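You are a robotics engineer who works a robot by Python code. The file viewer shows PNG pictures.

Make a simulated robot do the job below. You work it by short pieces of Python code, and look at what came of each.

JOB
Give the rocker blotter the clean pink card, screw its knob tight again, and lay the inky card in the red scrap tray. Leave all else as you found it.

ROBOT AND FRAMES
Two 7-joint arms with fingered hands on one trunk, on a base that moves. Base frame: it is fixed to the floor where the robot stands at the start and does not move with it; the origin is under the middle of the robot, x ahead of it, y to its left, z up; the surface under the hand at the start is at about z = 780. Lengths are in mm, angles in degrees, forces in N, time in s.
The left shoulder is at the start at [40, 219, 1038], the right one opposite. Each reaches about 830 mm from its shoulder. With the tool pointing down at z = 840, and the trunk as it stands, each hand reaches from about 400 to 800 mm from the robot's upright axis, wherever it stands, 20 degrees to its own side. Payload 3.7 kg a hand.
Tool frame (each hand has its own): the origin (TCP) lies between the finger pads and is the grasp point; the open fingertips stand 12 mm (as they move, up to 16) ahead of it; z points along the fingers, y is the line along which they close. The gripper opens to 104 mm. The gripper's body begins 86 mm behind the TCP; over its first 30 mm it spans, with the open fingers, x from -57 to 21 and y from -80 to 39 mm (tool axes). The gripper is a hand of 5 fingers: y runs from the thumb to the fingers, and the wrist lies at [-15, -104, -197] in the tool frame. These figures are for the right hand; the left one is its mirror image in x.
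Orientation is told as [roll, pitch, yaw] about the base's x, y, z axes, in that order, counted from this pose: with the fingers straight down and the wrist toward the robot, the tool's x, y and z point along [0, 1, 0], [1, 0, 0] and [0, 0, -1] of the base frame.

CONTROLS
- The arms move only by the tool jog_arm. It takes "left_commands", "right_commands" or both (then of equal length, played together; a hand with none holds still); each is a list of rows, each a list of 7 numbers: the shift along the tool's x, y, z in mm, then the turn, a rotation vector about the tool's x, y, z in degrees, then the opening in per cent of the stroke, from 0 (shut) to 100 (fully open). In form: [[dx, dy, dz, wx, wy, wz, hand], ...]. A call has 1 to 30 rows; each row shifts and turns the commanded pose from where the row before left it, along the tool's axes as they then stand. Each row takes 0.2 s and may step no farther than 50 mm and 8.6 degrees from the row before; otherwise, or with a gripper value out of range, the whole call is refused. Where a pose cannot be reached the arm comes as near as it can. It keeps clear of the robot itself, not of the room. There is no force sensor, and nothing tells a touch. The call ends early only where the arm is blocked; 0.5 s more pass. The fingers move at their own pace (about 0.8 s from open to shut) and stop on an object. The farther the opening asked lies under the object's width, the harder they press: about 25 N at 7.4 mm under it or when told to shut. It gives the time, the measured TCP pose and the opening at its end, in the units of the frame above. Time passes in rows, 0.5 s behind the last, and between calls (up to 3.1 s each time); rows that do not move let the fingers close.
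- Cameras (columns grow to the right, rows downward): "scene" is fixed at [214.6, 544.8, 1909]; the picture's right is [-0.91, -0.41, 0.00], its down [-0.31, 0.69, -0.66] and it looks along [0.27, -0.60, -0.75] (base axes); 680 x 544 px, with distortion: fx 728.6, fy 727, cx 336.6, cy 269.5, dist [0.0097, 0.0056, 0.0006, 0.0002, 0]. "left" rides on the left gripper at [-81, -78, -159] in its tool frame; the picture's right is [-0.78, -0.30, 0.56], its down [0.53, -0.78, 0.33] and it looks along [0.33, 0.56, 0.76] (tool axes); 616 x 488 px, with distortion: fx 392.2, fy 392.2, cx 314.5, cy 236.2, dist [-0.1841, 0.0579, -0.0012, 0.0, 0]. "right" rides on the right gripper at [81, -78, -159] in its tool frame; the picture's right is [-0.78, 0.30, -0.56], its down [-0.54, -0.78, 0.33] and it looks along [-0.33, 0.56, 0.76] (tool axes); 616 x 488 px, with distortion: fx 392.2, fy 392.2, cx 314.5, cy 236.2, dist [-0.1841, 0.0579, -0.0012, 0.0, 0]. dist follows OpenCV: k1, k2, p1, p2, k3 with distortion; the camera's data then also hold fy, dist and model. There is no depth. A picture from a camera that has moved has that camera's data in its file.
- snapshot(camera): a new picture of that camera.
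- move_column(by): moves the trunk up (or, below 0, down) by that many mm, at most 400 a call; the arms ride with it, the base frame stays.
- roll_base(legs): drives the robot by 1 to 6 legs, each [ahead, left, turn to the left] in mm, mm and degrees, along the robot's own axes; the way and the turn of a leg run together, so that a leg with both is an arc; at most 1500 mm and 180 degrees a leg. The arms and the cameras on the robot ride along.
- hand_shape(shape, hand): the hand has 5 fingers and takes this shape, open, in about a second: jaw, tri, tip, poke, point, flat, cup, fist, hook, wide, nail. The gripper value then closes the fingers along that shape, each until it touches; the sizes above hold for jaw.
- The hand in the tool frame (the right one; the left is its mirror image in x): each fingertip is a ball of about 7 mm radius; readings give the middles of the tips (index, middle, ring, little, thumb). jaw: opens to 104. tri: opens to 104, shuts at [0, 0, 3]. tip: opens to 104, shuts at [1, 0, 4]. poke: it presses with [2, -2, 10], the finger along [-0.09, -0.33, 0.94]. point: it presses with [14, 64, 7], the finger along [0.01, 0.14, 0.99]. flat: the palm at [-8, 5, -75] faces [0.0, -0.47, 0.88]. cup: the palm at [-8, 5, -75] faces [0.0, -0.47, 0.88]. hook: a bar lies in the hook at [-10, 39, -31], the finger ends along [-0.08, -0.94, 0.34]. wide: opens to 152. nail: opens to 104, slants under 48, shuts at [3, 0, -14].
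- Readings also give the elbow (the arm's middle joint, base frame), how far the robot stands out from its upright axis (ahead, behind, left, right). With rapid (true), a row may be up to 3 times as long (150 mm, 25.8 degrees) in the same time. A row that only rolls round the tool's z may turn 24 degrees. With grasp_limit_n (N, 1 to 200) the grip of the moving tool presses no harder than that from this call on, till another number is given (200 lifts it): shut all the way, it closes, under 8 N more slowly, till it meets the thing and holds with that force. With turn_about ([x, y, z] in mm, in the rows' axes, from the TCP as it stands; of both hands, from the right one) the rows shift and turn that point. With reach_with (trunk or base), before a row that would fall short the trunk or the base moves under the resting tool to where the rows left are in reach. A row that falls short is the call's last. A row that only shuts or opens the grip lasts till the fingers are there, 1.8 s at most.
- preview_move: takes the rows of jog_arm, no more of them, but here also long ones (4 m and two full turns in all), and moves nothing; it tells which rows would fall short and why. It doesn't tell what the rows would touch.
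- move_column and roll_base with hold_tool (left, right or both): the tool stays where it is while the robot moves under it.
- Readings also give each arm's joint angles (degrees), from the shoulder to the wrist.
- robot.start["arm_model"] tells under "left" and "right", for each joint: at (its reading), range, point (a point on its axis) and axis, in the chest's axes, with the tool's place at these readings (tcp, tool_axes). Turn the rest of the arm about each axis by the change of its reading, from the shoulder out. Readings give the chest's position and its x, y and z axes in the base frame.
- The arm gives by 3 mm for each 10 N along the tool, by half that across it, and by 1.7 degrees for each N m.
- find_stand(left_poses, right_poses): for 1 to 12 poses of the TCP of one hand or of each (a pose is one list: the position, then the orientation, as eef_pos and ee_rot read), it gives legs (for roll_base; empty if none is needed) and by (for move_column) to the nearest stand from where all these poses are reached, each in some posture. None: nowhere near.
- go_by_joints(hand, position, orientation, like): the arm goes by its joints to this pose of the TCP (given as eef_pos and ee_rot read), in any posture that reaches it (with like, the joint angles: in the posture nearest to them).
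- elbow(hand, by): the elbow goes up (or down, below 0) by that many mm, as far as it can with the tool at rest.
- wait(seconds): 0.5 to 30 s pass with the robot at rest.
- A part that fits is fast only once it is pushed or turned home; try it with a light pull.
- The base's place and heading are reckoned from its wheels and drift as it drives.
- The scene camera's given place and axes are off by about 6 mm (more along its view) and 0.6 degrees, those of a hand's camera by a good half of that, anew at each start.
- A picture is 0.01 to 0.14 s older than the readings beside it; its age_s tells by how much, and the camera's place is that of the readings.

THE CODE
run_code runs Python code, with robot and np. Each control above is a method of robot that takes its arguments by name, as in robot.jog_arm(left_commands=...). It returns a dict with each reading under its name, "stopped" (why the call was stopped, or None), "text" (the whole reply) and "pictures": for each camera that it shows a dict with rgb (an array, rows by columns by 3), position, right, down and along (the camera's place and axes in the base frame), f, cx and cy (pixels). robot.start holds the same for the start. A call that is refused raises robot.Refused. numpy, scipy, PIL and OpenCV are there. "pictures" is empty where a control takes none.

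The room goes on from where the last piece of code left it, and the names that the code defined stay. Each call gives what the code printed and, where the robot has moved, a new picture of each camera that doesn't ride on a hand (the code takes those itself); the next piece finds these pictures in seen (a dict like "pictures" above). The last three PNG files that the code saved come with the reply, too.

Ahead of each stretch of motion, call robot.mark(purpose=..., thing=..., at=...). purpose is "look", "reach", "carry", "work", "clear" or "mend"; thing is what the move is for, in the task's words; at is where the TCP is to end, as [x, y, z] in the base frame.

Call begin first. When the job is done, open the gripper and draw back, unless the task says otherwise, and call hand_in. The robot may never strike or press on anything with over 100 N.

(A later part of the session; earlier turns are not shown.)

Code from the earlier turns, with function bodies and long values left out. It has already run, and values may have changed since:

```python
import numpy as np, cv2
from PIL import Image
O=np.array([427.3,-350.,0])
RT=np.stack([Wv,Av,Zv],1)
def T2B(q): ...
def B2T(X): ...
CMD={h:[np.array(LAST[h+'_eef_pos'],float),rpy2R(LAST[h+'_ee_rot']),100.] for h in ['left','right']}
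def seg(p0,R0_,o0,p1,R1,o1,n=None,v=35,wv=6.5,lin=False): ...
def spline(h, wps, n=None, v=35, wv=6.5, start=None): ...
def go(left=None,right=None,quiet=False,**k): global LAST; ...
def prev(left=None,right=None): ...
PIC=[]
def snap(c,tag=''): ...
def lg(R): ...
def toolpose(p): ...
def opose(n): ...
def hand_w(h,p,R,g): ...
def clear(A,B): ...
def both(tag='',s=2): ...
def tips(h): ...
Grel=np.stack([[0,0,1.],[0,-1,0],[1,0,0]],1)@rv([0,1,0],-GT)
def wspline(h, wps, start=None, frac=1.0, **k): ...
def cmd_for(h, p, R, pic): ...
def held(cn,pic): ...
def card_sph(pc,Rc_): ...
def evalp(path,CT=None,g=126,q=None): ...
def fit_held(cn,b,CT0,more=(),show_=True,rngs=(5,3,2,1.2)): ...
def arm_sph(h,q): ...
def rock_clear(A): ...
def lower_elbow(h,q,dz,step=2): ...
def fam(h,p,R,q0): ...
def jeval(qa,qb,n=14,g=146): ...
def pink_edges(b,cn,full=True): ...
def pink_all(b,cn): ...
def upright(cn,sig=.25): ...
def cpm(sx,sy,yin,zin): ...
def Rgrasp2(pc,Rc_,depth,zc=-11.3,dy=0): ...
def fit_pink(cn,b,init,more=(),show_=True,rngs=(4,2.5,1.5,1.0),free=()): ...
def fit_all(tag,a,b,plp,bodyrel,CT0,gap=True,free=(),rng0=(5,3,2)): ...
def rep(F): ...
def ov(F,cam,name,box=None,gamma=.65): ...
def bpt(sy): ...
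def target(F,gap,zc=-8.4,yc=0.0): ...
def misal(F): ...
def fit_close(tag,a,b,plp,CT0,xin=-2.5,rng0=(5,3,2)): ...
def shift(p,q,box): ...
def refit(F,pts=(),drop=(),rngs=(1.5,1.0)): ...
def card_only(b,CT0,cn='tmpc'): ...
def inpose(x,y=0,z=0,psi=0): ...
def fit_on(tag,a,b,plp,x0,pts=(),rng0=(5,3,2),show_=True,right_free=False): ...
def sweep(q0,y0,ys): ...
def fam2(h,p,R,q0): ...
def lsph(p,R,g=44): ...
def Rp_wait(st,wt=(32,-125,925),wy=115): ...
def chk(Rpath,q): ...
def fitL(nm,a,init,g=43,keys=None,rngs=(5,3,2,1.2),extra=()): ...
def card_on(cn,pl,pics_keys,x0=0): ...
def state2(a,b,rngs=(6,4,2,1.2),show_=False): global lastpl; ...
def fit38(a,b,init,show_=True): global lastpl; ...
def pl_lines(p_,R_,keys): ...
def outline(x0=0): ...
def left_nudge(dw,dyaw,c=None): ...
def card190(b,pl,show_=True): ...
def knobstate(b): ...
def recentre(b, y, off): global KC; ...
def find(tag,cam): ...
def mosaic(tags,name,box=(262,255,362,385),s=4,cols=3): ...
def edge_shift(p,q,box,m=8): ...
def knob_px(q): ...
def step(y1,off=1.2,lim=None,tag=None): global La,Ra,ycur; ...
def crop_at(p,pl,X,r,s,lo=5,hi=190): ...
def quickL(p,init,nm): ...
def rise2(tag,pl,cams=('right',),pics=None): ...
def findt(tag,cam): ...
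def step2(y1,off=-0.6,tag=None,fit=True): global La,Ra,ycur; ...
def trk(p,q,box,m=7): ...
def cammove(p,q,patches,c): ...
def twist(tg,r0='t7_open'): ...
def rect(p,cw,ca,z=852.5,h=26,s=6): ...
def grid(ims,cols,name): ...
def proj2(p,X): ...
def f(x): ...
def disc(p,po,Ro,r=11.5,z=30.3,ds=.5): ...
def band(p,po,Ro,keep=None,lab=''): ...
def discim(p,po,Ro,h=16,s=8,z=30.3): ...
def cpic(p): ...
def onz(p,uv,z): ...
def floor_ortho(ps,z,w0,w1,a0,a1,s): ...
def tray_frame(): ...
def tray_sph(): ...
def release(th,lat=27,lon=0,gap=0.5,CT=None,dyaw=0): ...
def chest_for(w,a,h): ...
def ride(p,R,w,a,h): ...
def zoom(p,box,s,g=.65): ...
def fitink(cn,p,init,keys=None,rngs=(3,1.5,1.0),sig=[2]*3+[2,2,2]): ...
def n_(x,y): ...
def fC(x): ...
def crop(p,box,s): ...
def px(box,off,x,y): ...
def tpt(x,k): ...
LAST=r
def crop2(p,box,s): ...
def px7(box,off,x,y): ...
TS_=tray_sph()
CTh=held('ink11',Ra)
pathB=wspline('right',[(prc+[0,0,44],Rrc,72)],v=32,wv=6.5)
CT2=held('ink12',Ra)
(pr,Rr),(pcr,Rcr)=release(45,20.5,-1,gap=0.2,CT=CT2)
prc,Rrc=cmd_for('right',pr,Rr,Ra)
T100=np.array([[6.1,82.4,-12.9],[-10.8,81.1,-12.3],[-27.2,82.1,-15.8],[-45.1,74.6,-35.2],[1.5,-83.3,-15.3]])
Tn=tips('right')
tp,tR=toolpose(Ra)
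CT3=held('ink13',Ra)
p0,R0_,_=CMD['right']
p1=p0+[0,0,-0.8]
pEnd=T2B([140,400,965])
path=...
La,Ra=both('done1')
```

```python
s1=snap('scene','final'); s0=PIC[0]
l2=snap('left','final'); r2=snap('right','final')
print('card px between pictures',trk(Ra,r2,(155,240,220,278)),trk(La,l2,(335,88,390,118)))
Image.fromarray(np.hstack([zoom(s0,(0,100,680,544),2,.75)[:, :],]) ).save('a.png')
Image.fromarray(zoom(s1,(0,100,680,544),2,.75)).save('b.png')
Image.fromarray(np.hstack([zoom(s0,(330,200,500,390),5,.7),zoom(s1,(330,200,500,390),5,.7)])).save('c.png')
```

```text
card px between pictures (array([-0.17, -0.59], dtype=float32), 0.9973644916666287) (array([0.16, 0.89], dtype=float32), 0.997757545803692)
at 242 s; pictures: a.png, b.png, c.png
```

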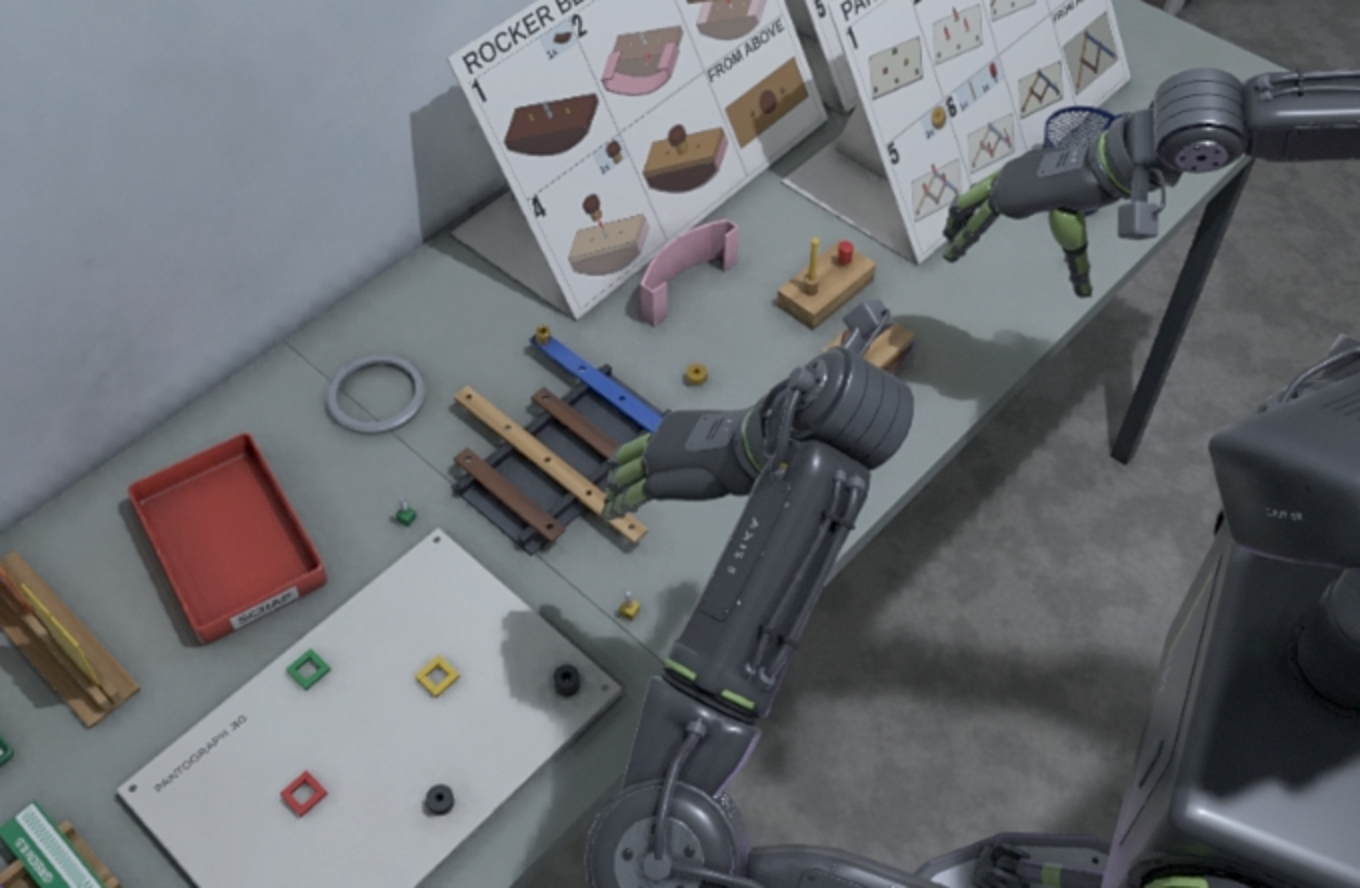

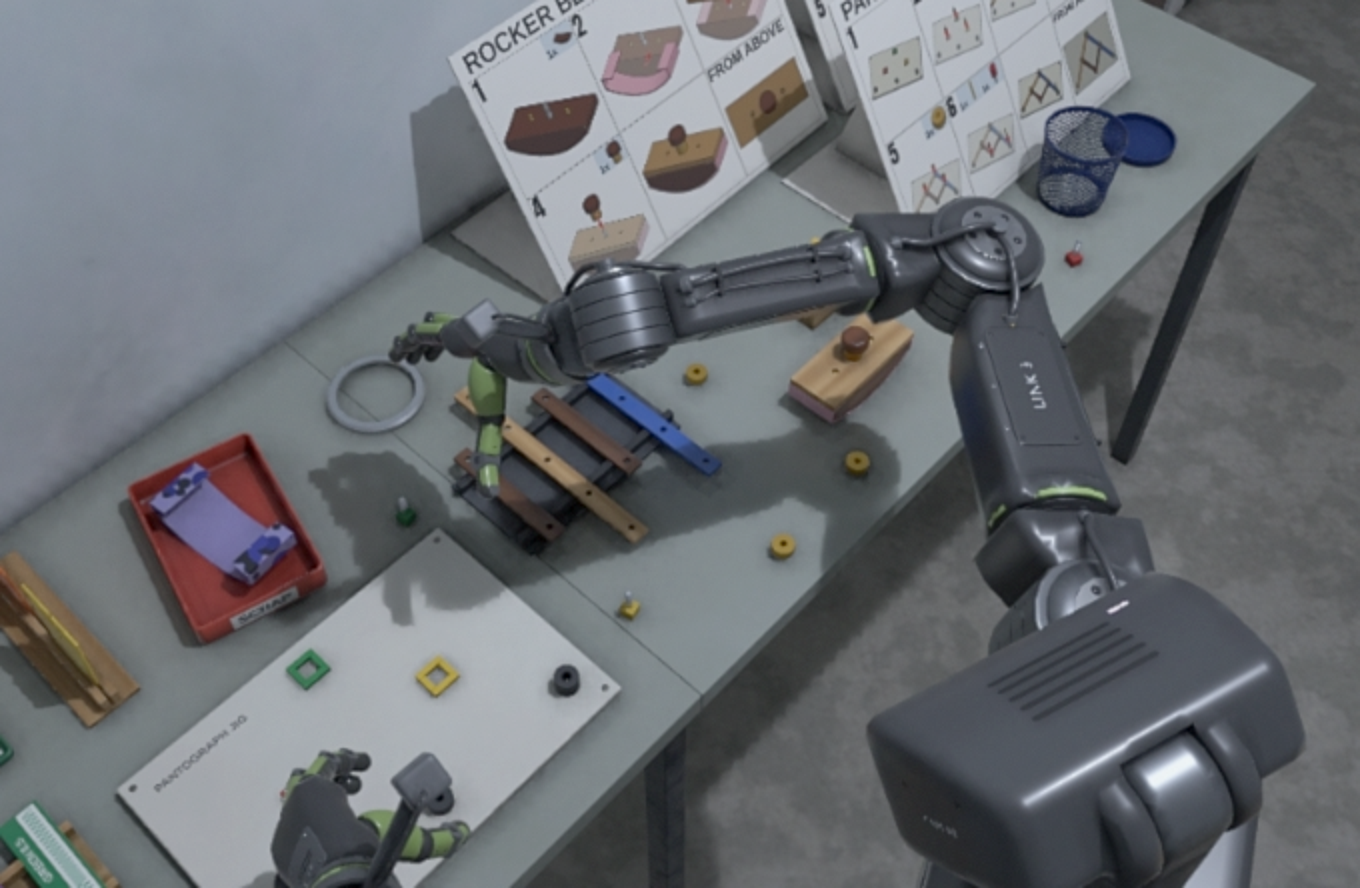

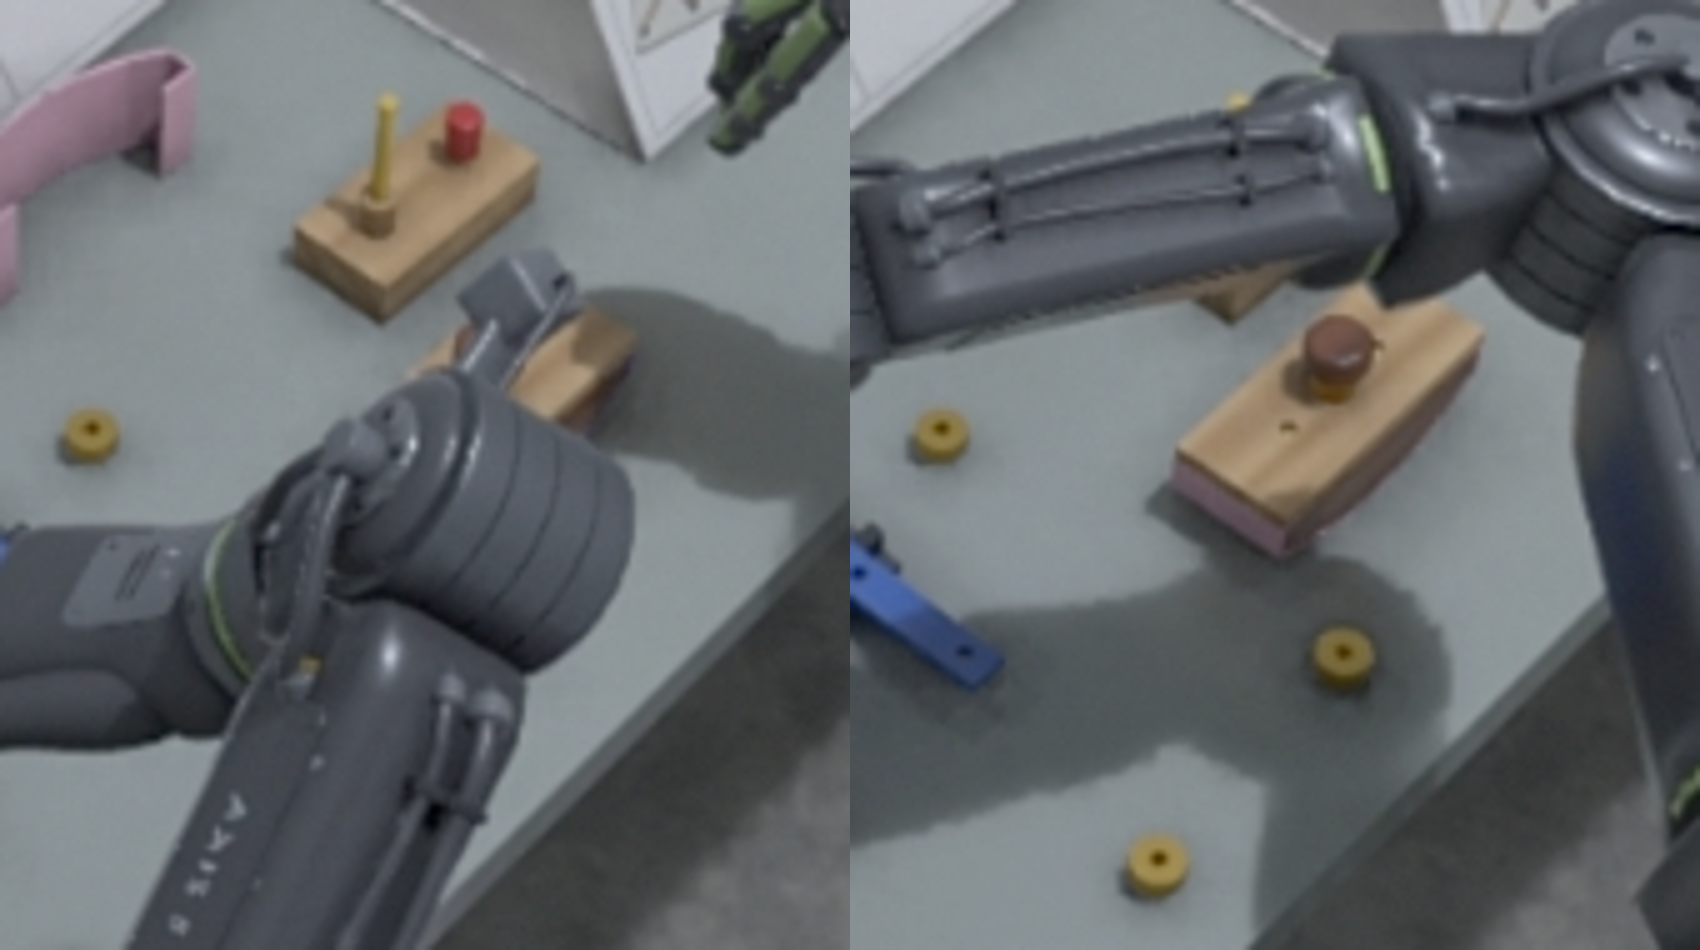

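```python
r=robot.wait(seconds=5); LAST=r
a1=snap('right','w1'); 
out=[]
for i in range(4):
    a2=snap('right','w2'); out.append((trk(a1,a2,(155,240,220,278))[0]-trk(a1,a2,(110,345,155,392))[0]).round(2))
print(out, LAST['left_opening'],LAST['right_opening'])
Image.fromarray(zoom(a2,(90,135,290,325),5,.8)).save('a.png')
```

```text
[array([-0.01, -0.02], dtype=float32), array([-0.02, -0.01], dtype=float32), array([-0.01, -0.02], dtype=float32), array([-0.01, -0.03], dtype=float32)] 71.6 150.8
at 247 s; pictures: scene, a.png
```

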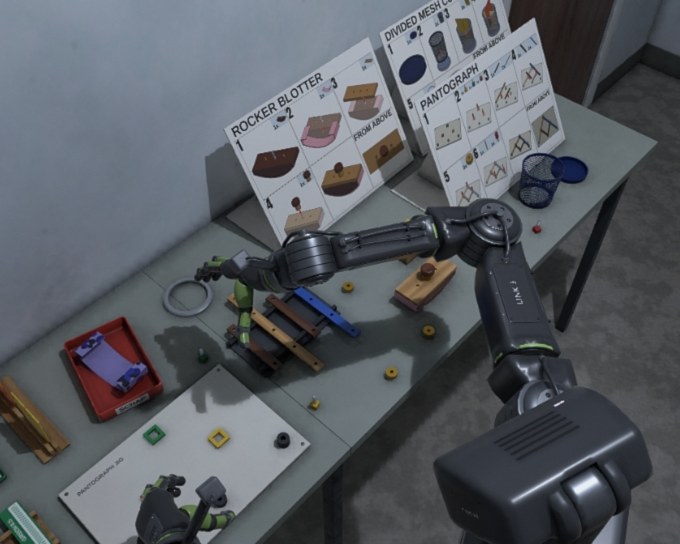

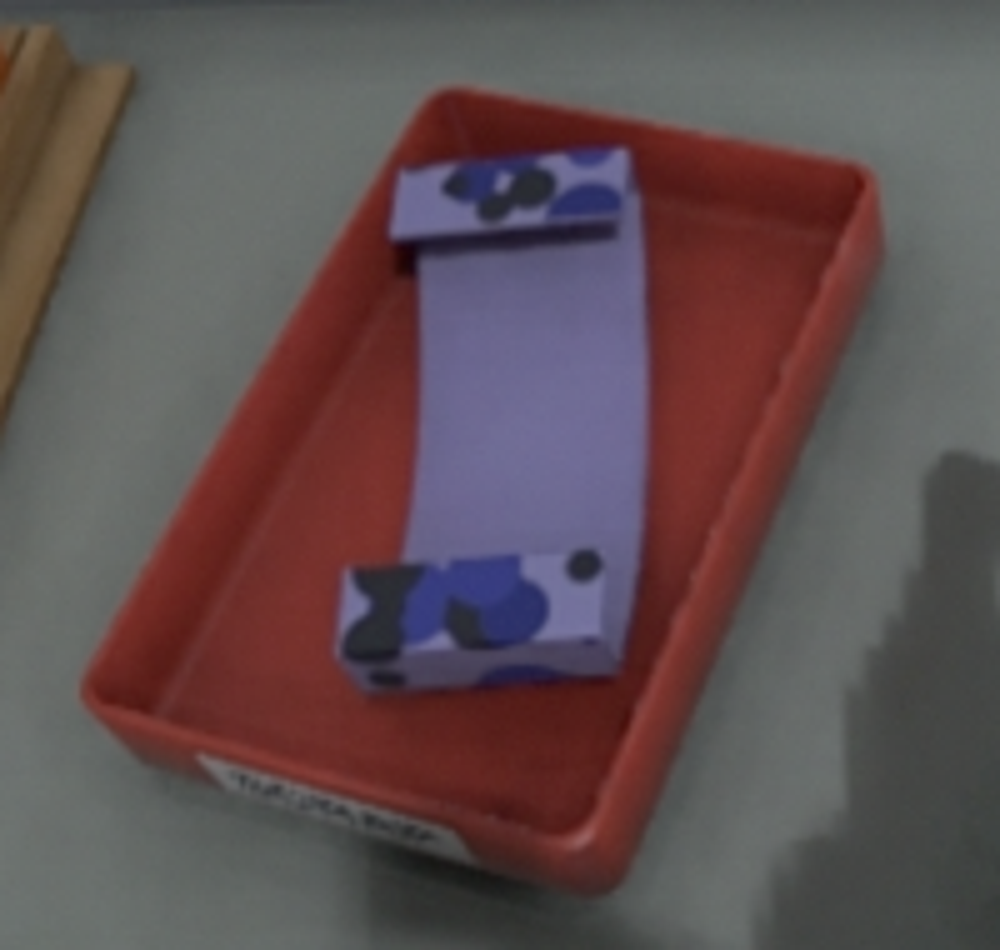

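Request:
hand_in()

```text
Handed in.
```

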